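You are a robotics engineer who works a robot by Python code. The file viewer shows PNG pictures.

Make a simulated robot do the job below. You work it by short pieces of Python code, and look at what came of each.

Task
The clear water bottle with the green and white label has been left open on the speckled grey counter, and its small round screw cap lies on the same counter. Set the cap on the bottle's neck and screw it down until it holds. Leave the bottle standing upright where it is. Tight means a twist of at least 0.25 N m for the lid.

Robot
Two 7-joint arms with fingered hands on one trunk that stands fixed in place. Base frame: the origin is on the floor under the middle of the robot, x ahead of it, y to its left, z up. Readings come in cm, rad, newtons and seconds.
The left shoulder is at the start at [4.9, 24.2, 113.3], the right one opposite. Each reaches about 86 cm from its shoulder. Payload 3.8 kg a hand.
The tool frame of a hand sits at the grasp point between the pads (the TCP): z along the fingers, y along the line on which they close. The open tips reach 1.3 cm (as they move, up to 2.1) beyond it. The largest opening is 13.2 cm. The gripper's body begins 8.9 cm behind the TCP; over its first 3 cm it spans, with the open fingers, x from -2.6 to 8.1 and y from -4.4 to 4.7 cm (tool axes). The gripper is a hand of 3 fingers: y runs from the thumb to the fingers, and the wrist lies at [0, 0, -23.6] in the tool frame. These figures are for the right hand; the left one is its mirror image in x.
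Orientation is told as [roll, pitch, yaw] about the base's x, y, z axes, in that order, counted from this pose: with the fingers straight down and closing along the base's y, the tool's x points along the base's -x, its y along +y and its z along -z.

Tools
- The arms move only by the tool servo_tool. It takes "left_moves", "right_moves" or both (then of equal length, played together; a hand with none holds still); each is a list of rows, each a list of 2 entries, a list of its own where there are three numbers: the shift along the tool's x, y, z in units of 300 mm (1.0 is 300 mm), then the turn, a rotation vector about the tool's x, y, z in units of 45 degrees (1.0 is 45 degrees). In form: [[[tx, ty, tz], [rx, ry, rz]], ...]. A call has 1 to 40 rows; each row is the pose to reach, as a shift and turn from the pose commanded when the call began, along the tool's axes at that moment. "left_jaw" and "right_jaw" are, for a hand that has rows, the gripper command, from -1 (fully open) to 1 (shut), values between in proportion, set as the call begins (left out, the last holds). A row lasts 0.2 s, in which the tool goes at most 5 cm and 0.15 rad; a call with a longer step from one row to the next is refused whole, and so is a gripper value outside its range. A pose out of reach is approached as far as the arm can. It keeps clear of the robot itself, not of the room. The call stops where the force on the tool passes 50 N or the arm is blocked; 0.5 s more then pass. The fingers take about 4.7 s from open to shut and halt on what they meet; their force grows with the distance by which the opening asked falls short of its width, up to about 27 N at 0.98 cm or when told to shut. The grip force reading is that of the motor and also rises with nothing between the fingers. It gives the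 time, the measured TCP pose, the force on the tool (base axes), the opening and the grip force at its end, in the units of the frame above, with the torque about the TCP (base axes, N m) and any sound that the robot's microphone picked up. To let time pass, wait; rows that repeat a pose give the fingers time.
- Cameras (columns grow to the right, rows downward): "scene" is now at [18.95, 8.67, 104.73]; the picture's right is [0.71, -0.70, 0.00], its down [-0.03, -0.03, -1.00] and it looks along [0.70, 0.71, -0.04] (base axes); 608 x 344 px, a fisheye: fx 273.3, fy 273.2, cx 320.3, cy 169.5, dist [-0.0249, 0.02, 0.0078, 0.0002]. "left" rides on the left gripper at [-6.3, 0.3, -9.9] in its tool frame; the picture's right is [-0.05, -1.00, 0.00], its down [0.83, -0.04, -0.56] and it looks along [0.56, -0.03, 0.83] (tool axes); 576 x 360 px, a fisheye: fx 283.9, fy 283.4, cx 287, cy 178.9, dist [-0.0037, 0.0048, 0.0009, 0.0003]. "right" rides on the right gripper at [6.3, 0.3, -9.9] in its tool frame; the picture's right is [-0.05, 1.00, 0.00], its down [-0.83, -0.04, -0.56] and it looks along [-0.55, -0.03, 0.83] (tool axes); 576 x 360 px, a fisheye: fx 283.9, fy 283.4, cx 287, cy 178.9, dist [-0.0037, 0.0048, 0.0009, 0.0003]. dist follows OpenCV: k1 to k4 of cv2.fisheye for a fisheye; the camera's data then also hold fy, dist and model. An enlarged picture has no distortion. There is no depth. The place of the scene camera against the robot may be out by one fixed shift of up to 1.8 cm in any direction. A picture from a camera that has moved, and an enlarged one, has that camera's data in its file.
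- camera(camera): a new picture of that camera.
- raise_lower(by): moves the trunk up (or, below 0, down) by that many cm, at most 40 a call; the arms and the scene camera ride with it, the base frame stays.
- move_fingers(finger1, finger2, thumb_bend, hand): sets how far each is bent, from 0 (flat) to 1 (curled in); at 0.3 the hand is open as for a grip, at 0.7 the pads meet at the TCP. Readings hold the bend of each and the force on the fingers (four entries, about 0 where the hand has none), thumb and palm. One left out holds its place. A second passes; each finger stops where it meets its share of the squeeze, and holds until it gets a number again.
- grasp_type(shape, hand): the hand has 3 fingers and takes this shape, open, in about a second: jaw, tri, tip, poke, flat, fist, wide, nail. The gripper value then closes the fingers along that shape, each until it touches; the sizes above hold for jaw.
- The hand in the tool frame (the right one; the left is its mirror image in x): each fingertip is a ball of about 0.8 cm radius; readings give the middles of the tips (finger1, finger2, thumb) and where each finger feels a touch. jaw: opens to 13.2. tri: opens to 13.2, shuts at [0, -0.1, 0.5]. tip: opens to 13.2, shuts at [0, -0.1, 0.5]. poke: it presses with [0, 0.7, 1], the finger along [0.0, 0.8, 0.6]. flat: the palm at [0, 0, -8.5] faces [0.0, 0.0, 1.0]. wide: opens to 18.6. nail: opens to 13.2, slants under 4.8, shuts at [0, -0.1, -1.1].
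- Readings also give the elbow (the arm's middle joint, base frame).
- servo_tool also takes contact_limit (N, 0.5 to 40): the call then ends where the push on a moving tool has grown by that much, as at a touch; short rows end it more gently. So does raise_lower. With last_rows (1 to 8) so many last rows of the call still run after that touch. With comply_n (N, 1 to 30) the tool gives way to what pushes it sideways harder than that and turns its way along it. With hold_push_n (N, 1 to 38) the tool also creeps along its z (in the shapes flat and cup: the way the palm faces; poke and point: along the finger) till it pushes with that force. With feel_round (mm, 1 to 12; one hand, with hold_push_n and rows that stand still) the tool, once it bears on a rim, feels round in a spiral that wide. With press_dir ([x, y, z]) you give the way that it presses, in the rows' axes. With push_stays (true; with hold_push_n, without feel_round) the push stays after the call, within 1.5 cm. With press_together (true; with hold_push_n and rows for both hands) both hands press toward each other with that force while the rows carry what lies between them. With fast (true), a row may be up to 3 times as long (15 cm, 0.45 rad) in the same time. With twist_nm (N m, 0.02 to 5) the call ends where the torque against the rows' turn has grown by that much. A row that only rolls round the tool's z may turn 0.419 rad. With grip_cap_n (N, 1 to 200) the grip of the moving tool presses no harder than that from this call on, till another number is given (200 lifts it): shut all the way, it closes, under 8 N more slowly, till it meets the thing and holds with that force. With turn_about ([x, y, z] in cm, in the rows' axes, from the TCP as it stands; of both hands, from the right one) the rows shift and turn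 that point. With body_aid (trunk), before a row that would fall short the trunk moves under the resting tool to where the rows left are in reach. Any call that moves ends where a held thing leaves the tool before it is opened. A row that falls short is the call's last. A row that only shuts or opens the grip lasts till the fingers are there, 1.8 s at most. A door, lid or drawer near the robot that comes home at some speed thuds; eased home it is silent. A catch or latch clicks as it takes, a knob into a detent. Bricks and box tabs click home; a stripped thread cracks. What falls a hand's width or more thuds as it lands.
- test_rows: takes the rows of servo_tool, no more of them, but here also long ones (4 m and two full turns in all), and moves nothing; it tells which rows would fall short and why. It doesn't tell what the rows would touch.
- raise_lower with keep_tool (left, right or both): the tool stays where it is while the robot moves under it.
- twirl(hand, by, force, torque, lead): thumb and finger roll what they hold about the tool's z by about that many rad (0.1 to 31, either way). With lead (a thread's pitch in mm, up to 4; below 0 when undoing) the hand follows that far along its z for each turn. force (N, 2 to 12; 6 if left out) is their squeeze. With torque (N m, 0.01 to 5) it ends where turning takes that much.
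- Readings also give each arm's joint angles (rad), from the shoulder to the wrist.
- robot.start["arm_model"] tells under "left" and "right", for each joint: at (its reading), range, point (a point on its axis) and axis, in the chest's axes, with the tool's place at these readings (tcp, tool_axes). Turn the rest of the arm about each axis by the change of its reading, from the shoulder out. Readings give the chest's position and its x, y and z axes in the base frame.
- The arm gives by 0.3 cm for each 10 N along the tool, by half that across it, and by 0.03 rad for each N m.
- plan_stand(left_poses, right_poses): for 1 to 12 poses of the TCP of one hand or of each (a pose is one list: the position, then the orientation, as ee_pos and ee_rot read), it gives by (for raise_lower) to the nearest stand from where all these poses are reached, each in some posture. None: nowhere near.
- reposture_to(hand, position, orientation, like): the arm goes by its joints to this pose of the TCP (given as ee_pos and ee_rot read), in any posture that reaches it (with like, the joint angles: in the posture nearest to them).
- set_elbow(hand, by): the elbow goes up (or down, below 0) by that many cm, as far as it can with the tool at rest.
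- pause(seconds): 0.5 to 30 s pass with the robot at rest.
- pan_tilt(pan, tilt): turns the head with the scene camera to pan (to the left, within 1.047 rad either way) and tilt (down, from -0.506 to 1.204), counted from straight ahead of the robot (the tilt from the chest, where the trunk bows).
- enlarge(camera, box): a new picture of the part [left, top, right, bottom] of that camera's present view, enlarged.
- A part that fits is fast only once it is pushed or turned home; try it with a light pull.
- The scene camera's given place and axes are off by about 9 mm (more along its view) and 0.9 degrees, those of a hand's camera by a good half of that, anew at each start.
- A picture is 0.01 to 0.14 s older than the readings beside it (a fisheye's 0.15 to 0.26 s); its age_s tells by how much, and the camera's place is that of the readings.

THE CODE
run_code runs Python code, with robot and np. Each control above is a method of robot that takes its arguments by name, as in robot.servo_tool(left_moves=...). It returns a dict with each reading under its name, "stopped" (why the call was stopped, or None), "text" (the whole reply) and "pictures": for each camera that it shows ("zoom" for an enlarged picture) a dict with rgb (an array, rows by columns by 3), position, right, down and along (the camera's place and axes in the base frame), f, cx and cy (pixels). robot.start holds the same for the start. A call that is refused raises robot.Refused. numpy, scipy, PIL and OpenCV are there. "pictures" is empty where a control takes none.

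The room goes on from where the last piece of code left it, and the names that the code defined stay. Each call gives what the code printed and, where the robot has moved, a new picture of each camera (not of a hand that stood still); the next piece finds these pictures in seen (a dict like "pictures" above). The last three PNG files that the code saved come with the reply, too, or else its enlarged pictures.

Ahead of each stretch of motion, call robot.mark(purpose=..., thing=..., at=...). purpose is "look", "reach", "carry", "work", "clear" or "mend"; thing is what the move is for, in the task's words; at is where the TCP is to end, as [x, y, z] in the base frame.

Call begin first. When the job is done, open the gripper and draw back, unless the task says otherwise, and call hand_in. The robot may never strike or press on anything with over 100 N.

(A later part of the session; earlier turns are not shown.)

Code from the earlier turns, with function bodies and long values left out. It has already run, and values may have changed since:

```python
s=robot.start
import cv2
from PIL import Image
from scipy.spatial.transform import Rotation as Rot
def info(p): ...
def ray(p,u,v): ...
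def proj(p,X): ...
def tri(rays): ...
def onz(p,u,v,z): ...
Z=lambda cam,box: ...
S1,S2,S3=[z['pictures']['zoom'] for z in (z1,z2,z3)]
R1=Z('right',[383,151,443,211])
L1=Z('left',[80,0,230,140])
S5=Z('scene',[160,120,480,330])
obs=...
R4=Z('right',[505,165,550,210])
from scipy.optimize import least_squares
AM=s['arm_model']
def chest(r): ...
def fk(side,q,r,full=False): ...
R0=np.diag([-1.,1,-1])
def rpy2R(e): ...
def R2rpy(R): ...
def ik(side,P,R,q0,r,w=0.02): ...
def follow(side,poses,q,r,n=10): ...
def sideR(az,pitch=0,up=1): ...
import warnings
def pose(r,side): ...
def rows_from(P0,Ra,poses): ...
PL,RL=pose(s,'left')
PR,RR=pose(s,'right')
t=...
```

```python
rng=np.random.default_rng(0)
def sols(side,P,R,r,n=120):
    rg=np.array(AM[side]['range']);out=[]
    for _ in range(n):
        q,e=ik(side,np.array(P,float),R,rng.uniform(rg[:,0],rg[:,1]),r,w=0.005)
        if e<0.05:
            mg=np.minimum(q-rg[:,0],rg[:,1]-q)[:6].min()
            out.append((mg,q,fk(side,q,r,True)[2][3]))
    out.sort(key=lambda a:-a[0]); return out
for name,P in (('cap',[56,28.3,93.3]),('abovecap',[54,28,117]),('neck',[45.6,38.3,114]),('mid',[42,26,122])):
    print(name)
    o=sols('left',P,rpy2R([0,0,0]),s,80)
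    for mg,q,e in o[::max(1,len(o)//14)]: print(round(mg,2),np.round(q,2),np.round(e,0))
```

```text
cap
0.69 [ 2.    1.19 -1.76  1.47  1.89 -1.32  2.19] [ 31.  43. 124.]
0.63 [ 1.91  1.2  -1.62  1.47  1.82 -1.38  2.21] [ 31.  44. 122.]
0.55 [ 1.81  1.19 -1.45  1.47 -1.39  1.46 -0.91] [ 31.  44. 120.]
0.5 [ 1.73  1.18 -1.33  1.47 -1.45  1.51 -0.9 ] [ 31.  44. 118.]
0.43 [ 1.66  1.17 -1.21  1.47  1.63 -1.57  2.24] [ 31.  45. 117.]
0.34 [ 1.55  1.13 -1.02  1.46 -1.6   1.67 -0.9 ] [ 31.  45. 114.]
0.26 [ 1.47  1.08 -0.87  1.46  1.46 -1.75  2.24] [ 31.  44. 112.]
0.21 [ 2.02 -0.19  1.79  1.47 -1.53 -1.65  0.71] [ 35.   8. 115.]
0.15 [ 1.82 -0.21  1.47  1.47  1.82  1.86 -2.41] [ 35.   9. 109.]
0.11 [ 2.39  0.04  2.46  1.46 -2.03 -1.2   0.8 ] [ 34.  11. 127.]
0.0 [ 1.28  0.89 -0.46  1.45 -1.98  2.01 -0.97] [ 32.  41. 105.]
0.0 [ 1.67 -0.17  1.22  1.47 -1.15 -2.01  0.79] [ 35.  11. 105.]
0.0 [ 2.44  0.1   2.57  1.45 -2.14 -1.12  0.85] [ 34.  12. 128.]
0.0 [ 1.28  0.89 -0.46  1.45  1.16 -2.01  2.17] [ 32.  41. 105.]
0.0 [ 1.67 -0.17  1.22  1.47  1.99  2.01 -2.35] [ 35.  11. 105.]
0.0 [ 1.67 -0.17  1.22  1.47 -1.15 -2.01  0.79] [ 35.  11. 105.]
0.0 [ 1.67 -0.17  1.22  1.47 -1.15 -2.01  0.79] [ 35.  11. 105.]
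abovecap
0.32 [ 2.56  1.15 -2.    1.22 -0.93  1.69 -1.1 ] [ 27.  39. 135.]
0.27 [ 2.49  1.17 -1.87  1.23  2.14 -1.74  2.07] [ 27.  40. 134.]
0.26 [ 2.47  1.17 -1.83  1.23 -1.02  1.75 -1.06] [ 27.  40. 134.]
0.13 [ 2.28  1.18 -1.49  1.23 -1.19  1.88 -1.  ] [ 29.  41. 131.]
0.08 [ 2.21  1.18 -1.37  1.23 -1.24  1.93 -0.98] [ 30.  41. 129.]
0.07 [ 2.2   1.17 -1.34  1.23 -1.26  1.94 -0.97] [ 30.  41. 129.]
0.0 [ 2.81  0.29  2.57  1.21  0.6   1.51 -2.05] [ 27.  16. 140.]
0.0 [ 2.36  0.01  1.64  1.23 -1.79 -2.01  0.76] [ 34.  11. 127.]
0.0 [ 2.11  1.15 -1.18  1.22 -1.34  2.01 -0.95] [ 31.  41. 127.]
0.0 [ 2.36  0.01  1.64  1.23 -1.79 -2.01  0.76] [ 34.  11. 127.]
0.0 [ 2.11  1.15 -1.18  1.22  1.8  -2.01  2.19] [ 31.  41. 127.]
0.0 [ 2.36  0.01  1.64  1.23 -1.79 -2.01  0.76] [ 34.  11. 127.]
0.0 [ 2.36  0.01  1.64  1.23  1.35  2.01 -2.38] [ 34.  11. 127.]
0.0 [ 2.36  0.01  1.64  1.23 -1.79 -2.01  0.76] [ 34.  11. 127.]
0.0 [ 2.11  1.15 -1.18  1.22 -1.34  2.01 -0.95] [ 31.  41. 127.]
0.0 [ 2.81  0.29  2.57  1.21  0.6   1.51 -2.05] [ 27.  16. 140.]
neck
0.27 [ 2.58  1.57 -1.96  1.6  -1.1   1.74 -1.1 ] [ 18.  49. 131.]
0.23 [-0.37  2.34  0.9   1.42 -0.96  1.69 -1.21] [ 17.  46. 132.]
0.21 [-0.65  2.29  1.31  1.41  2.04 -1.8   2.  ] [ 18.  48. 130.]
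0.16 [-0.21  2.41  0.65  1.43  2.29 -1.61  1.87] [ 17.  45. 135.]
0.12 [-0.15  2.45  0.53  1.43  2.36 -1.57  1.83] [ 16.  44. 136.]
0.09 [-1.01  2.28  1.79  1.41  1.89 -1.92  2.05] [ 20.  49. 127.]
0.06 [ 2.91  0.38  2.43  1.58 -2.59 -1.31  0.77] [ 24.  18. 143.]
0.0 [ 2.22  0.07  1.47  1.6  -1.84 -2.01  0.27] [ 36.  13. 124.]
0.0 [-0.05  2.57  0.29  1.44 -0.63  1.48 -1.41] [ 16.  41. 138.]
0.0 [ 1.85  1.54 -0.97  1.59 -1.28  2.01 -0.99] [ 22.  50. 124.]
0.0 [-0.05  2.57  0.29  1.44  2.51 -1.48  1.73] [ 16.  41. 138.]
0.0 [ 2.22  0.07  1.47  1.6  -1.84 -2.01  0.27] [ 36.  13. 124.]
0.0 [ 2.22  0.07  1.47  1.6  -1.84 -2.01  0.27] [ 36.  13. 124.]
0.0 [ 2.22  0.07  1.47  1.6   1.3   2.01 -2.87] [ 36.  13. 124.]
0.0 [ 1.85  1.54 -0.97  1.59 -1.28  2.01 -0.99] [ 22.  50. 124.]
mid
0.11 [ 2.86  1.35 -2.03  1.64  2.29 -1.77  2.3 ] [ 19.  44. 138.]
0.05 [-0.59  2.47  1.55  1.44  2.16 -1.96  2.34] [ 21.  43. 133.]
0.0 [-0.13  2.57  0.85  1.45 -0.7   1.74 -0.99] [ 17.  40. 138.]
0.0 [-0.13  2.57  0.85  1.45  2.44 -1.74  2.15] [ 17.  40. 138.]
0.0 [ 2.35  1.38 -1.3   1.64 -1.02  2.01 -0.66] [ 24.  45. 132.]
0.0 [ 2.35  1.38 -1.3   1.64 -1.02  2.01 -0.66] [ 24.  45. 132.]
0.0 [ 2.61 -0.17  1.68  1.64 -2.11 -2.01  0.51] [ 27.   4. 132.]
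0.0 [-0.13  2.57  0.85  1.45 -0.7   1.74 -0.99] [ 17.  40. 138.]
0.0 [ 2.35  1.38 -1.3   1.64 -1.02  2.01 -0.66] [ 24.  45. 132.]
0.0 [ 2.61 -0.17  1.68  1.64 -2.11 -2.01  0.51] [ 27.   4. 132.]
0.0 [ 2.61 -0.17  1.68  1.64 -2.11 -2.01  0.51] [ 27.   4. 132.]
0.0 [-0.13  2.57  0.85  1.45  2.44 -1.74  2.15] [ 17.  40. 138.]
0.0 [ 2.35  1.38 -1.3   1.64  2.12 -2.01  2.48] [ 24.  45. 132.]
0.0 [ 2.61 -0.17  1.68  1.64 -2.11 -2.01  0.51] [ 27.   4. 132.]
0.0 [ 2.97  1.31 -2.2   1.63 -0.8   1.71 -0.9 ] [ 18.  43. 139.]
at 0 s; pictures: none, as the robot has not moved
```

```python
BOT=np.array([45.6,38.3]); BTOP=np.array([45.6,38.3,113.])
def segd(a,b,p):
    t=np.clip((p-a)@(b-a)/((b-a)@(b-a)),0,1); return np.linalg.norm(a+t*(b-a)-p)
def clear(q,r):
    P,R,pts=fk('left',q,r,True)
    fa=pts[5]+(pts[4]-pts[5])*1.4
    return round(segd(fa,pts[5],BTOP),1)
q0=np.array(s['left_joint angles'])
for P in ([55,27.5,118],[55.5,27.8,112],[55.5,27.8,106]):
  for seed in ([2.7,1.1,-2.3,1.22,-0.8,1.6,2.4],):
    q1,e=ik('left',np.array(P,float),rpy2R([0,0,3.65]),seed,s)
    print(P,np.round(q1,2),round(e,2))
    for t in np.linspace(0,1,11):
        q=q0+(q1-q0)*t; p,R,pts=fk('left',q,s,True)
        tips=[p+R@np.array(v) for v in([0,7.5,.5],[0,-7.5,.5])]
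        print('  ',round(t,1),np.round(p,1),'z',np.round(R[:,2],2),'elb',np.round(pts[3]),'tipd',round(min(segd(BTOP,BTOP-[0,0,21],x) for x in tips),1),'fa',clear(q,s))
    q=q1
    for z in np.linspace(P[2],93.3,6):
        q,e=ik('left',np.array([56,28.3,z]),rpy2R([0,0,3.65]),q,s); print('   down',round(z,1),np.round(q,2),np.round(fk('left',q,s,True)[2][3]),clear(q,s))
for mg,q,e in sols('left',[56,28.3,93.3],rpy2R([0,0,3.65]),s,60):
    if q[5]>0 and q[2]<0: print(round(mg,2),np.round(q,2),np.round(e),clear(q,s))
```

```text
[55, 27.5, 118] [ 2.68  1.04 -2.28  1.13 -0.75  1.63  2.43] 0.0
   0.0 [ 28.2  33.8 128.1] z [ 0. -0. -1.] elb [  5.  46. 137.] tipd 22.9 fa 42.4
   0.1 [ 29.8  37.8 126.7] z [ 0.04 -0.2  -0.98] elb [  5.  50. 133.] tipd 20.6 fa 40.6
   0.2 [ 32.3  40.4 124.2] z [ 0.06 -0.37 -0.93] elb [  6.  52. 129.] tipd 15.2 fa 37.7
   0.3 [ 35.6  41.  121.1] z [ 0.04 -0.51 -0.86] elb [  9.  54. 126.] tipd 9.6 fa 33.7
   0.4 [ 39.4  39.6 118. ] z [-0.01 -0.59 -0.81] elb [ 13.  54. 124.] tipd 4.8 fa 29.0
   0.5 [ 43.1  36.7 115.4] z [-0.08 -0.62 -0.78] elb [ 17.  53. 123.] tipd 4.5 fa 24.2
   0.6 [ 46.4  33.  113.4] z [-0.14 -0.59 -0.8 ] elb [ 21.  51. 124.] tipd 6.7 fa 20.3
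   0.7 [ 49.   29.5 112.3] z [-0.18 -0.51 -0.84] elb [ 25.  48. 126.] tipd 8.2 fa 18.5
   0.8 [ 51.2  27.1 112.3] z [-0.18 -0.38 -0.91] elb [ 27.  44. 129.] tipd 8.6 fa 19.6
   0.9 [ 53.3  26.4 114. ] z [-0.12 -0.2  -0.97] elb [ 28.  40. 133.] tipd 8.2 fa 23.2
   1.0 [ 55.   27.5 118. ] z [ 0.  0. -1.] elb [ 27.  36. 138.] tipd 8.4 fa 28.7
   down 118.0 [ 2.65  1.02 -2.27  1.06 -0.75  1.64  2.39] [ 27.  35. 137.] 28.3
   down 113.1 [ 2.61  1.06 -2.29  1.21 -0.77  1.51  2.44] [ 27.  37. 136.] 25.1
   down 108.1 [ 2.56  1.08 -2.31  1.31 -0.8   1.39  2.47] [ 28.  38. 135.] 21.5
   down 103.2 [ 2.5   1.09 -2.33  1.39 -0.83  1.27  2.5 ] [ 29.  38. 134.] 17.9
   down 98.2 [ 2.43  1.08 -2.34  1.44 -0.86  1.16  2.52] [ 30.  38. 132.] 14.4
   down 93.3 [ 2.34  1.05 -2.35  1.46 -0.88  1.05  2.54] [ 31.  38. 130.] 11.1
[55.5, 27.8, 112] [ 2.62  1.07 -2.3   1.27 -0.78  1.48  2.47] 0.0
   0.0 [ 28.2  33.8 128.1] z [ 0. -0. -1.] elb [  5.  46. 137.] tipd 22.9 fa 42.4
   0.1 [ 30.   37.6 126.4] z [ 0.04 -0.19 -0.98] elb [  5.  50. 133.] tipd 20.3 fa 40.2
   0.2 [ 32.7  40.  123.6] z [ 0.06 -0.36 -0.93] elb [  6.  52. 130.] tipd 14.5 fa 37.0
   0.3 [ 36.1  40.5 120.2] z [ 0.05 -0.49 -0.87] elb [  9.  54. 126.] tipd 8.6 fa 32.7
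   0.4 [ 39.8  39.  116.7] z [ 0.01 -0.57 -0.82] elb [ 12.  54. 124.] tipd 3.7 fa 27.8
   0.5 [ 43.4  36.  113.7] z [-0.05 -0.6  -0.8 ] elb [ 17.  53. 123.] tipd 4.8 fa 22.7
   0.6 [ 46.5  32.3 111.2] z [-0.11 -0.58 -0.81] elb [ 21.  51. 123.] tipd 7.0 fa 18.6
   0.7 [ 49.1  28.8 109.3] z [-0.15 -0.5  -0.85] elb [ 24.  49. 125.] tipd 8.3 fa 16.4
   0.8 [ 51.2  26.6 108.5] z [-0.16 -0.37 -0.91] elb [ 27.  45. 128.] tipd 8.7 fa 16.9
   0.9 [ 53.3  26.2 109.1] z [-0.1  -0.2  -0.97] elb [ 28.  41. 132.] tipd 8.3 fa 19.8
   1.0 [ 55.5  27.8 112. ] z [ 0.  0. -1.] elb [ 27.  37. 136.] tipd 7.4 fa 24.5
   down 112.0 [ 2.6   1.07 -2.3   1.23 -0.78  1.48  2.45] [ 27.  37. 136.] 24.3
   down 108.3 [ 2.57  1.08 -2.31  1.31 -0.8   1.39  2.47] [ 28.  38. 135.] 21.6
   down 104.5 [ 2.52  1.09 -2.32  1.37 -0.82  1.3   2.5 ] [ 28.  38. 134.] 18.9
   down 100.8 [ 2.47  1.08 -2.33  1.42 -0.84  1.21  2.51] [ 29.  38. 133.] 16.2
   down 97.0 [ 2.41  1.07 -2.35  1.45 -0.86  1.13  2.53] [ 30.  38. 132.] 13.6
   down 93.3 [ 2.34  1.05 -2.35  1.46 -0.88  1.05  2.54] [ 31.  38. 130.] 11.1
[55.5, 27.8, 106] [ 2.55  1.09 -2.32  1.38 -0.82  1.33  2.51] 0.0
   0.0 [ 28.2  33.8 128.1] z [ 0. -0. -1.] elb [  5.  46. 137.] tipd 22.9 fa 42.4
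   0.1 [ 30.3  37.5 126. ] z [ 0.05 -0.19 -0.98] elb [  5.  50. 133.] tipd 19.9 fa 39.8
   0.2 [ 33.1  39.7 122.9] z [ 0.07 -0.35 -0.93] elb [  6.  52. 130.] tipd 13.7 fa 36.2
   0.3 [ 36.6  40.  119.1] z [ 0.06 -0.48 -0.88] elb [  9.  54. 126.] tipd 7.4 fa 31.6
   0.4 [ 40.3  38.4 115.3] z [ 0.02 -0.56 -0.83] elb [ 12.  54. 124.] tipd 2.9 fa 26.3
   0.5 [ 43.8  35.3 111.7] z [-0.04 -0.59 -0.81] elb [ 16.  53. 123.] tipd 5.2 fa 20.9
   0.6 [ 46.8  31.5 108.6] z [-0.09 -0.57 -0.82] elb [ 20.  52. 123.] tipd 7.3 fa 16.4
   0.7 [ 49.1  28.  106.1] z [-0.14 -0.49 -0.86] elb [ 24.  49. 124.] tipd 8.6 fa 13.8
   0.8 [ 51.1  25.9 104.4] z [-0.14 -0.37 -0.92] elb [ 27.  46. 127.] tipd 8.9 fa 13.8
   0.9 [ 53.2  25.7 104.1] z [-0.1  -0.2  -0.97] elb [ 28.  42. 131.] tipd 8.4 fa 16.2
   1.0 [ 55.5  27.8 106. ] z [-0.  0. -1.] elb [ 28.  38. 135.] tipd 7.4 fa 20.1
   down 106.0 [ 2.54  1.09 -2.32  1.35 -0.81  1.34  2.49] [ 28.  38. 135.] 20.0
   down 103.5 [ 2.5   1.09 -2.32  1.39 -0.83  1.28  2.5 ] [ 29.  38. 134.] 18.1
   down 100.9 [ 2.47  1.08 -2.33  1.42 -0.84  1.22  2.51] [ 29.  38. 133.] 16.3
   down 98.4 [ 2.43  1.08 -2.34  1.44 -0.86  1.16  2.52] [ 30.  38. 132.] 14.5
   down 95.8 [ 2.39  1.07 -2.35  1.45 -0.87  1.1   2.53] [ 30.  38. 131.] 12.8
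   down 93.3 [ 2.34  1.05 -2.35  1.46 -0.88  1.05  2.54] [ 31.  38. 130.] 11.1
0.41 [ 1.63  1.16 -1.17  1.47 -1.53  1.59  2.75] [ 31.  45. 116.] 3.8
0.35 [ 1.56  1.13 -1.04  1.47 -1.59  1.66  2.75] [ 31.  45. 114.] 2.9
0.34 [ 1.55  1.13 -1.02  1.47 -1.6   1.67  2.75] [ 31.  45. 114.] 2.8
0.0 [ 1.28  0.89 -0.46  1.45 -1.98  2.01  2.68] [ 32.  41. 105.] 3.4
0.0 [ 2.44  0.96 -2.57  1.45 -0.68  0.95  2.43] [ 31.  35. 132.] 12.3
0.0 [ 2.44  0.96 -2.57  1.45 -0.68  0.95  2.43] [ 31.  35. 132.] 12.3
0.0 [ 2.44  0.96 -2.57  1.45 -0.68  0.95  2.43] [ 31.  35. 132.] 12.3
0.0 [ 2.44  0.96 -2.57  1.45 -0.68  0.95  2.43] [ 31.  35. 132.] 12.3
at 0 s; pictures: none, as the robot has not moved
```

```python
HP=np.array([[0,7.5,.5],[0,-7.5,.5],[0,7.,-5],[0,-7.,-5],[-7.5,0,-10],[0,0,-10],[0,0,-17],[0,0,-23.6]])
HR=np.array([1.3,1.3,2.5,2.,2.5,4.5,4.5,4.5])
RHP=PR+(HP*[-1,1,1])@RR.T
def hclear(p,R):
    pts=p+HP@R.T
    b=min(min(segd(BTOP,BTOP-[0,0,21],x)-1.7,segd(BTOP-[0,0,7],BTOP-[0,0,21],x)-3.4)-r for x,r in zip(pts,HR))
    h=(np.linalg.norm(pts[:,None]-RHP[None],axis=2)-HR[:,None]-HR[None]).min()
    return b,h
res=[]
for x in (36,39,42,45,48,51):
  for y in (19,22,25,28):
    for z in (116,120,124):
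      for yaw in (2.4,3.0,3.6):
        q1,e=ik('left',np.array([x,y,z],float),rpy2R([0,0,yaw]),[2.8,1.15,-2.25,1.5,-0.8,1.65,yaw-1],s)
        rg=np.array(AM['left']['range']); mg=np.minimum(q1-rg[:,0],rg[:,1]-q1).min()
        if e>0.05 or mg<0.1: continue
        path=[fk('left',q0+(q1-q0)*t,s) for t in np.linspace(0,1,16)]
        c=np.array([hclear(*a) for a in path]).min(0)
        L=sum(np.linalg.norm(path[i+1][0]-path[i][0]) for i in range(15))+np.linalg.norm(np.array([x,y,z])-[55.5,27,105])
        res.append((x,y,z,yaw,round(c[0],1),round(c[1],1),round(L,1),round(min(a[0][2] for a in path)-z,1),round(mg,2),np.round(q1,2).tolist()))
res.sort(key=lambda a:-min(a[4],a[5]+3))
for a in res[:25]: print(*a)
```

```text
48 22 124 2.4 5.7 9.8 60.1 -5.8 0.11 [2.85, 1.07, -2.18, 1.32, -0.72, 1.72, 1.4]
48 25 124 2.4 5.4 11.2 58.5 -6.1 0.11 [2.86, 1.13, -2.2, 1.32, -0.76, 1.74, 1.35]
48 19 124 2.4 5.3 8.9 62.4 -5.6 0.12 [2.85, 1.02, -2.16, 1.31, -0.69, 1.71, 1.45]
45 19 116 3.0 5.1 7.5 53.6 -1.5 0.12 [2.85, 1.14, -2.21, 1.68, -0.75, 1.48, 2.19]
48 19 124 3.0 5.1 8.7 62.4 -5.6 0.12 [2.85, 1.02, -2.16, 1.31, -0.69, 1.71, 2.05]
48 19 120 3.0 4.8 9.0 57.9 -3.5 0.14 [2.82, 1.05, -2.18, 1.44, -0.72, 1.6, 2.09]
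51 22 124 2.4 4.7 11.4 62.9 -6.9 0.19 [2.78, 1.0, -2.17, 1.16, -0.73, 1.75, 1.33]
51 25 124 2.4 4.7 11.4 61.3 -7.1 0.18 [2.78, 1.05, -2.19, 1.16, -0.75, 1.76, 1.28]
48 25 120 2.4 4.4 11.4 53.7 -3.9 0.13 [2.83, 1.17, -2.22, 1.45, -0.78, 1.64, 1.39]
48 28 124 2.4 4.4 11.4 57.6 -6.3 0.11 [2.86, 1.18, -2.22, 1.31, -0.79, 1.76, 1.3]
51 19 124 2.4 4.4 11.4 65.1 -6.6 0.19 [2.78, 0.95, -2.15, 1.15, -0.7, 1.73, 1.38]
51 19 124 3.0 4.4 11.1 65.1 -6.6 0.19 [2.78, 0.95, -2.15, 1.16, -0.7, 1.73, 1.98]
48 22 124 3.0 4.3 10.9 60.1 -5.8 0.11 [2.85, 1.07, -2.18, 1.32, -0.72, 1.72, 2.0]
48 22 120 2.4 4.2 10.1 55.4 -3.7 0.14 [2.83, 1.11, -2.2, 1.45, -0.75, 1.62, 1.44]
51 28 124 2.4 4.1 11.4 60.5 -7.4 0.18 [2.78, 1.1, -2.21, 1.15, -0.78, 1.78, 1.22]
48 19 120 2.4 4.0 9.0 57.9 -3.5 0.14 [2.82, 1.05, -2.18, 1.44, -0.72, 1.6, 1.49]
45 22 116 2.4 3.9 8.9 50.9 -1.6 0.11 [2.86, 1.2, -2.23, 1.68, -0.79, 1.5, 1.54]
45 22 116 3.0 3.9 9.4 50.9 -1.6 0.11 [2.86, 1.2, -2.23, 1.68, -0.79, 1.5, 2.14]
48 22 120 3.0 3.9 11.0 55.4 -3.7 0.14 [2.83, 1.11, -2.2, 1.45, -0.75, 1.62, 2.04]
48 28 120 2.4 3.9 11.4 52.7 -4.1 0.13 [2.84, 1.22, -2.24, 1.44, -0.81, 1.66, 1.34]
45 19 116 2.4 3.7 7.7 53.6 -1.5 0.12 [2.85, 1.14, -2.21, 1.67, -0.75, 1.48, 1.59]
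51 22 124 3.0 3.7 11.4 62.9 -6.9 0.19 [2.78, 1.0, -2.17, 1.16, -0.73, 1.75, 1.93]
48 19 116 3.0 3.6 9.6 54.7 -2.0 0.18 [2.79, 1.08, -2.2, 1.55, -0.75, 1.49, 2.12]
48 25 124 3.0 3.5 11.4 58.5 -6.1 0.11 [2.86, 1.13, -2.2, 1.32, -0.76, 1.74, 1.95]
51 19 120 3.0 3.5 11.3 60.1 -4.4 0.21 [2.76, 0.99, -2.17, 1.3, -0.72, 1.62, 2.02]
at 0 s; pictures: none, as the robot has not moved
```

```python
from scipy.optimize import minimize
rgL=np.array(AM['left']['range'])
def evalq(q1,n=14):
    path=[fk('left',q0+(q1-q0)*t,s) for t in np.linspace(0,1,n)]
    c=np.array([hclear(*a) for a in path]).min(0)
    P,R=path[-1]
    L=sum(np.linalg.norm(path[i+1][0]-path[i][0]) for i in range(n-1))+np.linalg.norm(P-[55.5,27,105])
    tilt=np.arccos(-R[2,2])
    return c,L,tilt,P,R,min(a[0][2] for a in path)-P[2]
for want in (7,9):
    def cost(q):
        c,L,tilt,P,R,sink=evalq(q)
        el=fk('left',q,s,True)[2][3]
        return 5*max(0,want-c[0])**2+5*max(0,7-c[1])**2+0.3*L+25*tilt**2+1.5*abs(q[6]-2.5)+max(0,133-el[2])**2*0.3
    o=minimize(cost,[2.8,1.14,-2.2,1.7,-0.75,1.5,2.1],bounds=list(zip(rgL[:,0]+0.13,rgL[:,1]-0.13)),method='L-BFGS-B',options={'maxiter':25})
    c,L,tilt,P,R,sink=evalq(o.x,30)
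    print(want,np.round(o.x,3),np.round(c,1),round(L,1),round(tilt,2),np.round(P,1),np.round(R2rpy(R),2),round(sink,1),np.round(fk('left',o.x,s,True)[2][3]))
```

```text
7 [ 2.837  1.679 -1.786  2.137 -0.84   1.877  2.519] [6.9 7. ] 49.3 0.06 [ 29.8  28.3 117.9] [-0.05 -0.01  3.05] -0.1 [ 14.  50. 132.]
9 [ 2.837  1.647 -1.652  2.262 -0.802  1.877  2.459] [9. 7.] 51.5 0.14 [ 27.   26.3 118. ] [-0.14  0.02  2.82] 0.0 [ 14.  50. 133.]
at 0 s; pictures: none, as the robot has not moved
```

```python
def circ3(c,r,n=[0,0,1],k=72):
    n=np.array(n,float);n/=np.linalg.norm(n);a=np.cross(n,[0.3,0.5,0.81]);a/=np.linalg.norm(a);b=np.cross(n,a)
    return [np.array(c)+r*(np.cos(t)*a+np.sin(t)*b) for t in np.linspace(0,2*np.pi,k)]
def sph(p,c,r):
    d=np.array(c)-p['position'];D=np.linalg.norm(d);return circ3(np.array(c)-d*(r/D)**2,r*np.sqrt(1-(r/D)**2),d)
def draw(p,curves,sc=1,col=(255,0,0)):
    im=np.ascontiguousarray(cv2.resize(p['rgb'],None,fx=sc,fy=sc,interpolation=cv2.INTER_CUBIC))
    for c in curves:
        for X in c:
            u=(proj(p,X)+0.5)*sc-0.5
            if np.all(np.abs(u)<5000): cv2.circle(im,(int(round(u[0])),int(round(u[1]))),1,col,-1)
    return im
def tipsW(r,side):
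    P,R=pose(r,side); return [P+R@np.array(t) for t in r[side+'_fingertips']]
Lf=Z('left',[100,105,180,185]);Lt=Z('left',[405,130,485,210]);Rf=Z('right',[420,110,500,190]);Rt=Z('right',[90,140,170,220])
ims=[draw(p,[sph(p,t,0.8) for t in tipsW(s,sd)]) for p,sd in((Lf,'left'),(Lt,'left'),(Rt,'right'),(Rf,'right'))]
Image.fromarray(np.vstack([np.hstack(ims[:2]),np.hstack(ims[2:])])).save('tips.png')
for x,y,z,yaw,roll in((36,22,117,3.1,0),(38,21,116,3.1,-0.08),(40,20,115,3.1,-0.1),(34,24,117,3.1,-0.05),(42,19,115,3.1,-0.1)):
    q1,e=ik('left',np.array([x,y,z],float),rpy2R([roll,0,yaw]),[2.75,1.3,-1.9,1.9,-0.8,1.65,yaw-0.7],s)
    c,L,tilt,P,R,sink=evalq(q1,30); print((x,y,z,yaw),np.round(q1,2),round(e,2),np.round(c,1),round(L,1),round(sink,1),np.round(fk('left',q1,s,True)[2][3]))
```

```text
(36, 22, 117, 3.1) [ 2.82  1.44 -1.91  1.99 -0.84  1.65  2.53] 0.0 [4.2 4.1] 50.5 -0.2 [ 18.  46. 136.]
(38, 21, 116, 3.1) [ 2.79  1.33 -1.93  1.94 -0.88  1.64  2.54] 0.0 [3.8 4.5] 51.1 -0.4 [ 20.  43. 137.]
(40, 20, 115, 3.1) [ 2.75  1.26 -1.95  1.89 -0.9   1.61  2.53] 0.0 [3.4 4.6] 51.6 -0.4 [ 22.  41. 138.]
(34, 24, 117, 3.1) [ 2.85  1.5  -1.91  2.05 -0.86  1.72  2.55] 0.0 [4.4 4.5] 49.9 -0.2 [ 17.  47. 136.]
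(42, 19, 115, 3.1) [ 2.72  1.2  -1.95  1.81 -0.91  1.6   2.5 ] 0.0 [3.3 4.5] 52.6 -0.6 [ 23.  40. 138.]
at 0 s; pictures: tips.png
```

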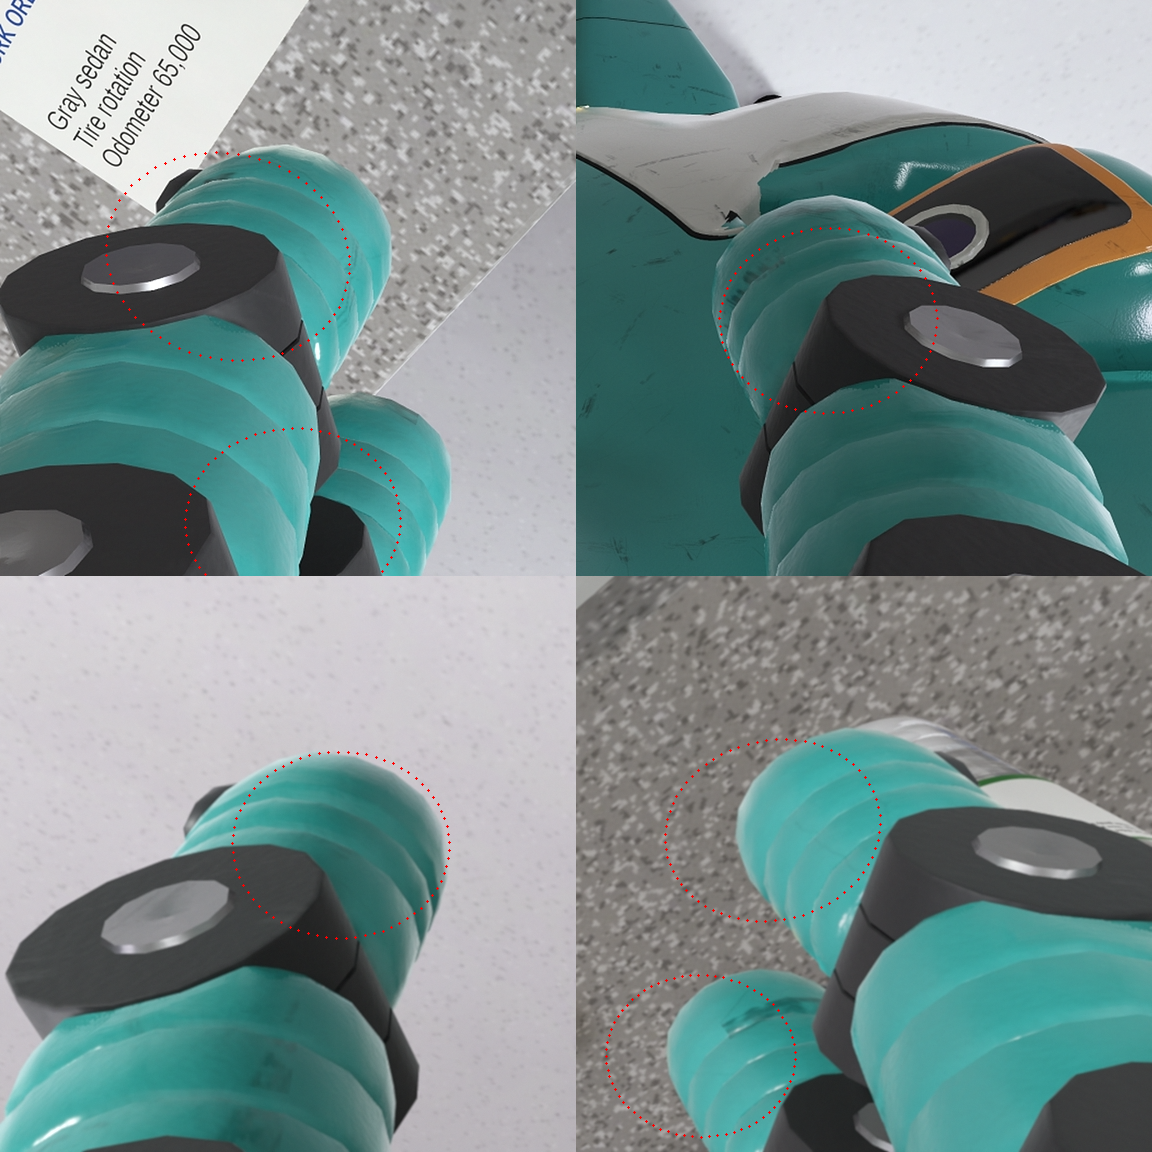

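```python
for seed in ([2.85,1.14,-2.21,1.68,-0.75,1.48,2.19],[2.837,1.679,-1.786,2.137,-0.84,1.877,2.519]):
    def cost(q):
        c,L,tilt,P,R,sink=evalq(q,18)
        el=fk('left',q,s,True)[2][3]
        return 8*max(0,6.7-c[0])**2+5*max(0,7-c[1])**2+0.3*L+25*tilt**2+1.5*abs(q[6]-2.5)+max(0,133-el[2])**2*0.3+0.35*np.linalg.norm(P-[55.5,27,105])+sink**2
    o=minimize(cost,seed,bounds=list(zip(rgL[:,0]+0.11,rgL[:,1]-0.11)),method='L-BFGS-B',options={'maxiter':30})
    c,L,tilt,P,R,sink=evalq(o.x,40)
    print(np.round(o.x,3).tolist(),np.round(c,1),round(L,1),round(tilt,2),np.round(P,1),np.round(R2rpy(R),2),round(sink,1),np.round(fk('left',o.x,s,True)[2][3]))
```

```text
[2.857, 1.395, -2.106, 1.995, -0.905, 1.338, 1.759] [6.5 6.9] 50.6 0.17 [ 41.3  19.4 113.7] [0.   0.17 2.4 ] -0.0 [ 19.  45. 137.]
[2.825, 1.68, -1.763, 2.062, -0.859, 1.895, 2.5] [6.6 7. ] 48.5 0.03 [ 31.3  29.  119.4] [-0.03  0.02  3.09] -0.4 [ 14.  50. 132.]
at 0 s; pictures: none, as the robot has not moved
```

```python
qg=[2.857, 1.395, -2.106, 1.995, -0.905, 1.338, 1.759]
P,R=fk('left',qg,s)
robot.mark(purpose='reach',thing='small round screw cap',at=np.round(P,1).tolist())
r1=robot.reposture_to(hand='left',position=P.tolist(),orientation=R2rpy(R).tolist(),like=qg)
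print(r1['text'])
cmd={'left':(P,R),'right':(PR,RR)}
```

```text
Traceback (most recent call last):
  File "code14", line 5, in <module>
    r1=robot.reposture_to(hand='left',position=P.tolist(),orientation=R2rpy(R).tolist(),like=qg)
Refused: it found no way there; nothing moved
at 0 s; pictures: scene
```

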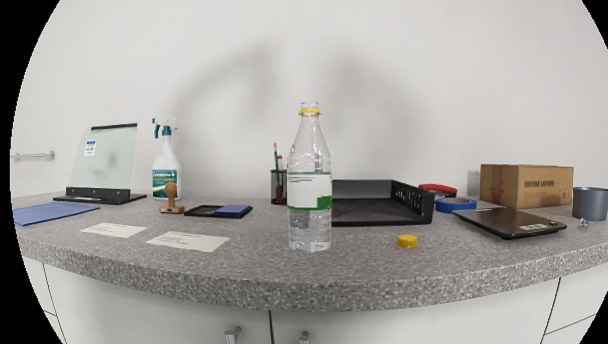

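```python
qg=[2.825, 1.68, -1.763, 2.062, -0.859, 1.895, 2.5]
P,R=fk('left',qg,s)
robot.mark(purpose='reach',thing='small round screw cap',at=np.round(P,1).tolist())
try:
    r1=robot.reposture_to(hand='left',position=P.tolist(),orientation=R2rpy(R).tolist(),like=qg)
    print(r1['text'])
    cmd={'left':(P,R),'right':(PR,RR)}
except robot.Refused as e: print('refused',e)
```

```text
time_s: 4.7
left_ee_pos: [31.33, 29.04, 119.34]
left_ee_rot: [-0.028, 0.02, 3.087]
left_wrist_force: [-1.3, 0.8, -0.2]
left_moment: [-0.02, -0.02, 0.01]
left_opening: 13.21
left_finger_force: 0.1
left_shape: jaw
left_bend: [0.3, 0.3, 0.3]
left_finger forces: [0.1, 0.1, 0.1, 0.0, 0.0, 0.0]
left_fingertips: [[-1.2, 7.35, 0.53], [1.22, 7.45, 0.4], [0.0, -7.44, 0.45]]
left_joint angles: [2.69, 1.686, -1.606, 2.066, -0.866, 1.918, 2.524]
left_elbow: [14.62, 50.52, 131.63]
right_ee_pos: [30.24, 4.07, 127.87]
right_ee_rot: [0.002, -0.001, -0.002]
right_wrist_force: [0.9, -0.3, 0.8]
right_moment: [0.01, -0.01, -0.02]
right_opening: 13.17
right_finger_force: 0.0
right_shape: jaw
right_bend: [0.3, 0.3, 0.3]
right_finger forces: [0.0, 0.0, 0.0, 0.1, 0.0, 0.0]
right_fingertips: [[1.17, 7.42, 0.53], [-1.22, 7.42, 0.45], [0.03, -7.55, 0.37]]
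right_joint angles: [2.601, 0.648, -1.126, 1.435, 2.316, -1.936, 0.037]
right_elbow: [28.95, -23.39, 139.27]
trunk travel left (down, up): [-43.5, 4.6]
chest position: [1.74, 0.06, 113.94]
chest axes: [[0.9504, 0.0, -0.3109], [0.0, 1.0, -0.0001], [0.3109, 0.0001, 0.9504]]
head pan, tilt: [0.794, 0.037]
at 5 s; pictures: scene, left
```

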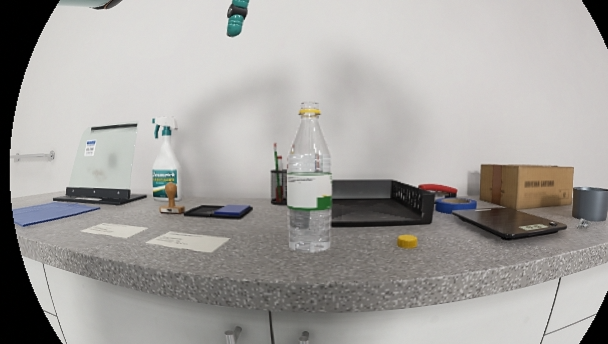

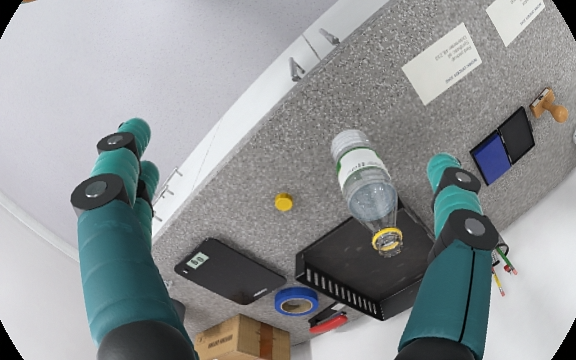

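```python
L1full=seen['left']
La=Z('left',[258,177,308,227])
Lb=Z('left',[310,122,430,262])
Lc=Z('left',[395,0,550,110])
for p in (La,Lb,Lc): print(info(p))
```

```text
{'position': [24.87, 28.78, 129.19], 'right': [0.0016, 0.9997, 0.0258], 'down': [0.8201, -0.0161, 0.572], 'along': [0.5722, 0.0202, -0.8199], 'f': 2148.7, 'cx': 318.8, 'cy': 110.6, 'age_s': 0.18, 'rgb': (576, 576, 3)}
{'position': [24.87, 28.78, 129.19], 'right': [0.0016, 0.9997, 0.0258], 'down': [0.8201, -0.0161, 0.572], 'along': [0.5722, 0.0202, -0.8199], 'f': 1038.0, 'cx': -50.2, 'cy': 231.4, 'age_s': 0.18, 'rgb': (576, 576, 3)}
{'position': [24.87, 28.78, 129.19], 'right': [0.0016, 0.9997, 0.0258], 'down': [0.8201, -0.0161, 0.572], 'along': [0.5722, 0.0202, -0.8199], 'f': 450.9, 'cx': -184.5, 'cy': 605.7, 'age_s': 0.18, 'rgb': (576, 576, 3)}
at 5 s; pictures: 060_zoom.png, 061_zoom.png, 062_zoom.png
```

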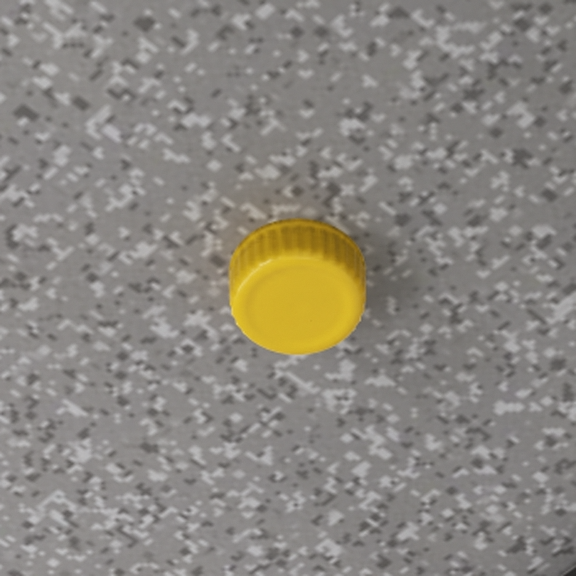

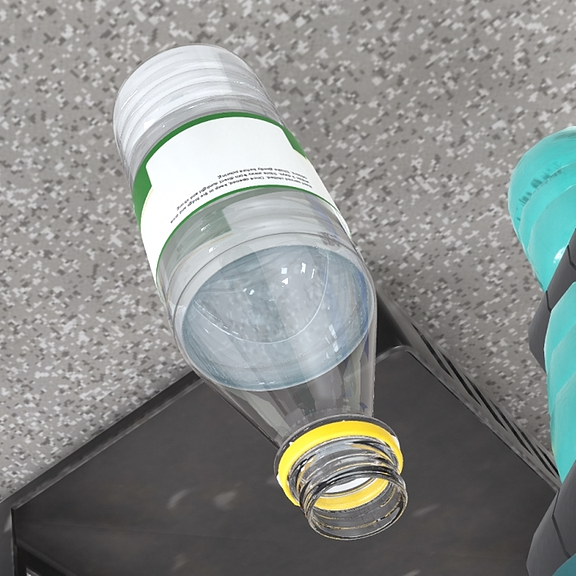

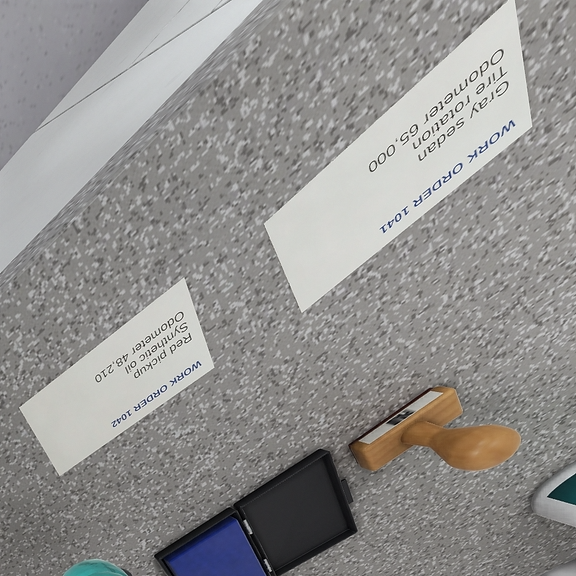

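```python
def corr(p,c):
    M=np.c_[p['right'],p['down'],p['along']]; U,_,V=np.linalg.svd(M); M=U@V
    q=dict(p); q['position']=np.array(p['position'])+M@c[:3]
    M2=M@Rot.from_rotvec(c[3:]).as_matrix(); q['right'],q['down'],q['along']=M2.T
    return q
OB=[]
for k,v in obs.items():
    for cam,a in zip(('left','scene','right'),v): OB.append((k,cam,a[0],a[1],a[2],1.5 if cam!='scene' else 2.0))
for k,u,v in (('2TL',215,368),('2TR',59,477),('2BR',19,407),('2BL',186,278),('1TL',531,126),('1TR',302,313),('1BR',264,223)): OB.append((k,'left',Lc,u,v,1.5))
OB+=[('cap','scene',S2,292,266,3),('cap','right',R1,276,297,3),('cap','left',La,297,304,3)]
OB+=[('neck','scene',S3,305.5,233,3),('neck','left',Lb,357.5,505,2)]
TIP=[]
for p,sd,i,sh in ((Lf,'left',0,(45,-12)),(Lf,'left',1,(55,-38)),(Lt,'left',2,(-3,-32)),(Rt,'right',2,(-5,0)),(Rf,'right',0,(68,-10)),(Rf,'right',1,(60,-5))):
    X=tipsW(s,sd)[i]; TIP.append((sd,p,X,proj(p,X)+sh,18))
cams=['scene','left','right']
def bundle(OB,TIP,flat,extra=None):
    names=sorted({o[0] for o in OB})
    X0=np.concatenate([tri([ray(o[2],o[3],o[4]) for o in OB if o[0]==n])[0] for n in names])
    def f(x):
        C={c:x[6*i:6*i+6] for i,c in enumerate(cams)}; zc=x[18]; X={n:x[19+3*i:22+3*i] for i,n in enumerate(names)}
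        cache={}
        def cp(p,c):
            if id(p) not in cache: cache[id(p)]=corr(p,C[c])
            return cache[id(p)]
        r=[C['scene']/[.8,.8,.9,.01,.01,.01],C['left']/[.3,.3,.35,.006,.006,.006],C['right']/[.3,.3,.35,.006,.006,.006]]
        for n,c,p,u,v,sg in OB: r.append((proj(cp(p,c),X[n])-[u,v])/sg)
        for c,p,Xw,uv,sg in TIP: r.append((proj(cp(p,c),Xw)-uv)/sg)
        r.append(np.array([(X[n][2]-zc)/0.03 for n in names if flat(n)]))
        r.append(np.array([(X['cap'][2]-zc-1.3)/0.1]))
        if extra: r.append(extra(C,zc,X))
        return np.concatenate(r)
    o=least_squares(f,np.r_[np.zeros(18),91.5,X0],loss='soft_l1',f_scale=2,x_scale='jac')
    sd=np.sqrt(np.diag(np.linalg.inv(o.jac.T@o.jac)))
    x=o.x; C={c:x[6*i:6*i+6] for i,c in enumerate(cams)}; X={n:x[19+3*i:22+3*i] for i,n in enumerate(names)}
    print('rms',np.sqrt(np.mean(o.fun**2)).round(2),'max',np.abs(o.fun).max().round(1),'zc',x[18].round(2),sd[18].round(2))
    for i,c in enumerate(cams): print(c,np.round(C[c],3),np.round(sd[6*i:6*i+6],3))
    for i,n in enumerate(names):
        if not flat(n): print(n,np.round(X[n],2),np.round(sd[19+3*i:22+3*i],2))
    return C,x[18],X
C,ZC,X=bundle(OB,TIP,lambda n:n[0] in '12')
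cap=X['cap'];neck=X['neck']
cc=[circ3(cap,1.45),circ3([cap[0],cap[1],ZC],1.56)]
bb=[circ3(neck,1.25),circ3([neck[0],neck[1],ZC],2.8),circ3([neck[0],neck[1],ZC+6],3.3),circ3([neck[0],neck[1],ZC+11],3.3)]
ims=[draw(corr(S2,C['scene']),cc)[:576,:576],draw(corr(La,C['left']),cc),draw(corr(S1,C['scene']),bb)[16:592,:576],draw(corr(Lb,C['left']),bb)]
Image.fromarray(np.vstack([np.hstack(ims[:2]),np.hstack(ims[2:])])).save('ov.png')
```

```text
rms 1.48 max 12.2 zc 90.75 0.31
scene [-1.325  0.697  1.514 -0.002  0.017 -0.007] [0.259 0.378 0.195 0.008 0.006 0.003]
left [-0.207  0.195 -0.225 -0.009 -0.004 -0.001] [0.102 0.106 0.125 0.003 0.003 0.004]
right [-0.201 -0.016  0.484 -0.006 -0.004 -0.002] [0.101 0.103 0.131 0.003 0.003 0.003]
cap [56.99 28.72 91.97] [0.19 0.13 0.31]
neck [ 46.03  39.35 112.1 ] [0.19 0.14 0.21]
at 5 s; pictures: ov.png
```

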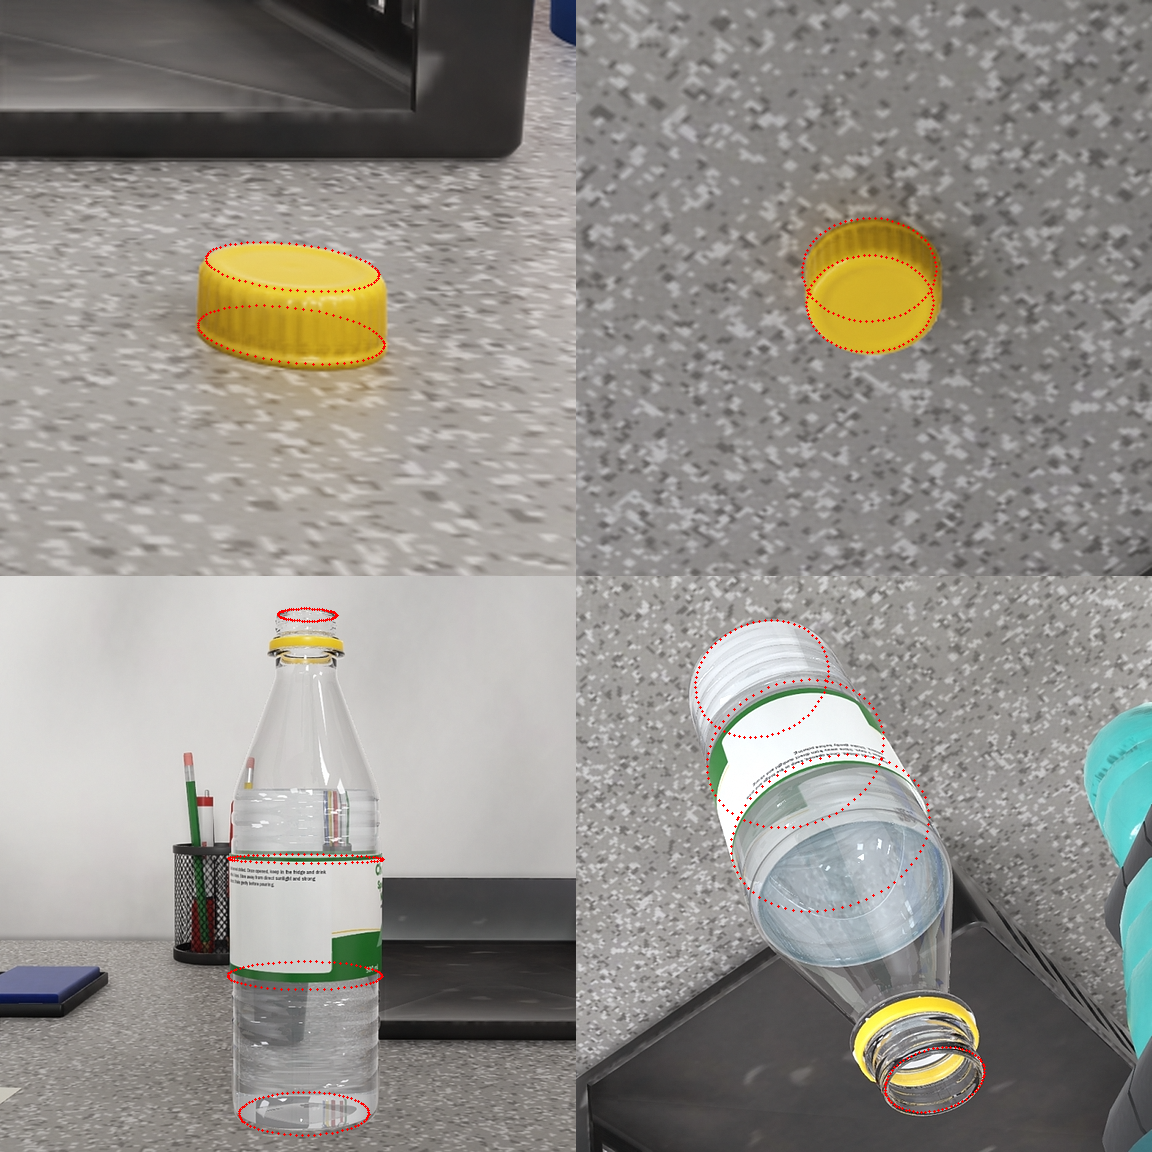

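```python
from math import comb
OB=[o for o in OB if not(o[0]=='1TL' and o[1]=='scene')]
C,ZC,X=bundle(OB,TIP,lambda n:n[0] in '12'); cap=X['cap'];neck=X['neck'];BTOP=neck.copy()
def bez(pts,t):
    n=len(pts)-1; return sum(comb(n,i)*t**i*(1-t)**(n-i)*np.array(p,float) for i,p in enumerate(pts))
def ease(n,a=0.25):
    t=(np.arange(n)+0.5)/n; v=np.minimum(1,np.minimum(t,1-t)/a); return np.cumsum(v)/v.sum()
def path(pts,Ra,Rb,n,rend=1.0):
    T=np.linspace(0,1,200);Q=np.array([bez(pts,t) for t in T]);L=np.r_[0,np.cumsum(np.linalg.norm(np.diff(Q,axis=0),axis=1))]
    rv=Rot.from_matrix(Rb@Ra.T).as_rotvec()
    return [(bez(pts,np.interp(u*L[-1],L,T)),Rot.from_rotvec(rv*min(1,u/rend)).as_matrix()@Ra) for u in ease(n)]
def steps(P0,Ra,ps):
    a=[(P0,Ra)]+ps
    return round(max(np.linalg.norm(a[i+1][0]-a[i][0]) for i in range(len(ps))),2),round(max(Rot.from_matrix(a[i+1][1]@a[i][1].T).magnitude() for i in range(len(ps))),3)
P0,Ra=pose(r1,'left')
Rc=rpy2R([0,0,3.6]); Pc=np.array([cap[0]-0.1,cap[1],99.5])
ps=path([P0,[46,24.5,116],[56.8,27,110],Pc],Ra,Rc,16,0.8)
print(steps(P0,Ra,ps),np.array([hclear(*a) for a in ps]).min(0))
rows=rows_from(P0,Ra,ps)
print(robot.test_rows(left_moves=rows)['text'])
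print(robot.test_rows(left_moves=rows_from(P0,Ra,ps+[(Pc-[0,0,7],Rc)]))['text'])
q=follow('left',ps[3::4]+[(Pc-[0,0,7],Rc)],r1['left_joint angles'],r1); print(clear(q,r1))
```

```text
rms 1.52 max 13.3 zc 90.65 0.31
scene [-9.010e-01  8.100e-01  1.494e+00 -1.000e-03  8.000e-03 -5.000e-03] [0.266 0.384 0.197 0.008 0.006 0.003]
left [-0.204  0.217 -0.214 -0.008 -0.004 -0.   ] [0.102 0.106 0.126 0.003 0.003 0.004]
right [-0.183 -0.017  0.486 -0.005 -0.004 -0.002] [0.101 0.102 0.131 0.003 0.003 0.003]
cap [57.02 28.72 91.88] [0.19 0.12 0.31]
neck [ 46.13  39.34 112.04] [0.19 0.14 0.21]
(np.float64(2.95), 0.054) [2.721477   6.98470233]
every row is in reach
left fingertips at the last pose, as now bent (base frame): [[59.0, 21.4, 99.0], [61.2, 22.4, 99.0], [53.5, 35.3, 99.1]]
every row is in reach
left fingertips at the last pose, as now bent (base frame): [[59.0, 21.4, 92.0], [61.1, 22.4, 91.9], [53.5, 35.3, 92.0]]
[ 36.9  27.6 117.9] [ 2.61  1.57 -1.66  1.95 -0.95  1.83  2.56] 0.0 elbow [ 17.9  48.6 132.4] wrist [ 36.5  27.1 141.5]
[ 47.6  26.5 113.4] [ 2.45  1.35 -1.75  1.65 -1.06  1.68  2.59] 0.0 elbow [ 24.2  44.5 132.4] wrist [ 47.5  26.2 137. ]
[ 55.7  27.7 105.1] [ 2.25  1.2  -1.81  1.39 -1.11  1.51  2.6 ] 0.0 elbow [ 29.3  41.7 129.2] wrist [ 55.7  27.7 128.8]
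[56.9 28.7 99.5] [ 2.16  1.18 -1.84  1.38 -1.14  1.4   2.58] 0.0 elbow [ 30.3  41.9 126.9] wrist [ 56.9  28.7 123.1]
[56.9 28.7 92.5] [ 2.05  1.15 -1.87  1.42 -1.19  1.26  2.6 ] 0.0 elbow [ 31.3  42.  124.2] wrist [ 56.9  28.7 116.1]
9.0
at 5 s; pictures: scene
```

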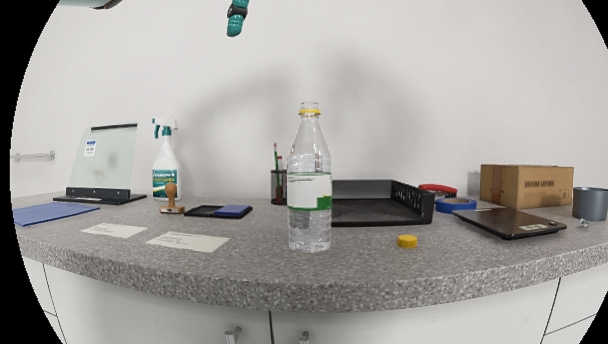

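```python
robot.mark(purpose='reach',thing='small round screw cap',at=np.round(Pc,1).tolist())
r2=robot.servo_tool(left_moves=rows,left_jaw=0.3)
cmd['left']=ps[-1]
def show(r,sides=('left',)):
    print('stopped:',r['stopped'])
    for l in r['text'].split('\n'):
        if not(l.startswith('left_') or l.startswith('right_')) or any(l.startswith(sd) for sd in sides): print(l)
show(r2)
```

```text
stopped: None
time_s: 8.1
left_ee_pos: [56.86, 28.58, 99.4]
left_ee_rot: [-0.002, -0.006, -2.688]
left_wrist_force: [0.2, 0.7, -0.1]
left_moment: [0.04, -0.02, -0.01]
left_opening: 4.65
left_finger_force: 0.2
left_shape: jaw
left_bend: [0.56, 0.56, 0.56]
left_finger forces: [0.0, 0.1, 0.0, 0.1, 0.0, 0.1]
left_fingertips: [[-1.21, 3.05, 0.48], [1.21, 3.05, 0.54], [-0.04, -3.18, 0.39]]
left_joint angles: [2.157, 1.176, -1.843, 1.384, -1.136, 1.405, 2.576]
left_elbow: [30.52, 41.32, 126.91]
left joints allow a turn about the tool's z of: [5.585, -0.698]
trunk travel left (down, up): [-43.5, 4.6]
chest position: [1.77, 0.06, 113.91]
chest axes: [[0.9502, 0.0, -0.3117], [0.0, 1.0, -0.0001], [0.3117, 0.0001, 0.9502]]
head pan, tilt: [0.794, 0.037]
at 8 s; pictures: scene, left
```

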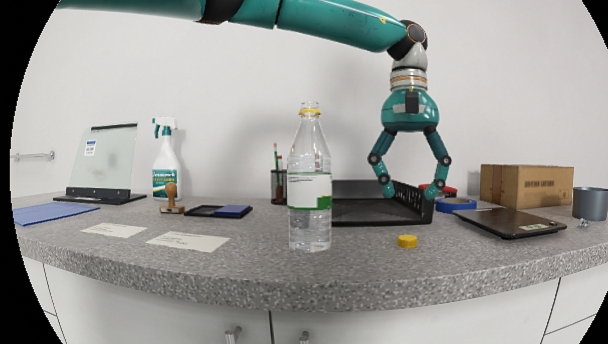

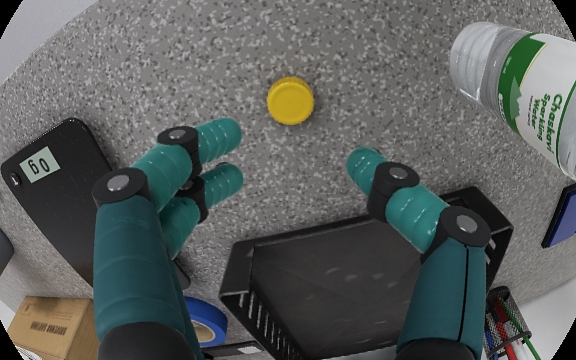

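```python
L2full=seen['left'];S2full=seen['scene']
Sd=Z('scene',[355,150,460,255])
Ld=Z('left',[245,55,335,145])
Le=Z('left',[190,60,400,230])
print(info(Sd));print(info(Le))
```

```text
{'position': [18.96, 8.68, 104.74], 'right': [0.7132, -0.701, 0.0], 'down': [-0.0258, -0.0263, -0.9993], 'along': [0.7005, 0.7127, -0.0369], 'f': 1324.6, 'cx': -169.6, 'cy': 118.2, 'age_s': 0.19, 'rgb': (608, 608, 3)}
{'position': [51.47, 25.55, 109.39], 'right': [-0.4849, 0.8746, 0.0031], 'down': [0.7314, 0.4036, 0.5498], 'along': [0.4795, 0.2689, -0.8354], 'f': 694.5, 'cx': 263.6, 'cy': 385.3, 'age_s': 0.18, 'rgb': (576, 576, 3)}
at 8 s; pictures: 068_zoom.png, 069_zoom.png, 070_zoom.png
```

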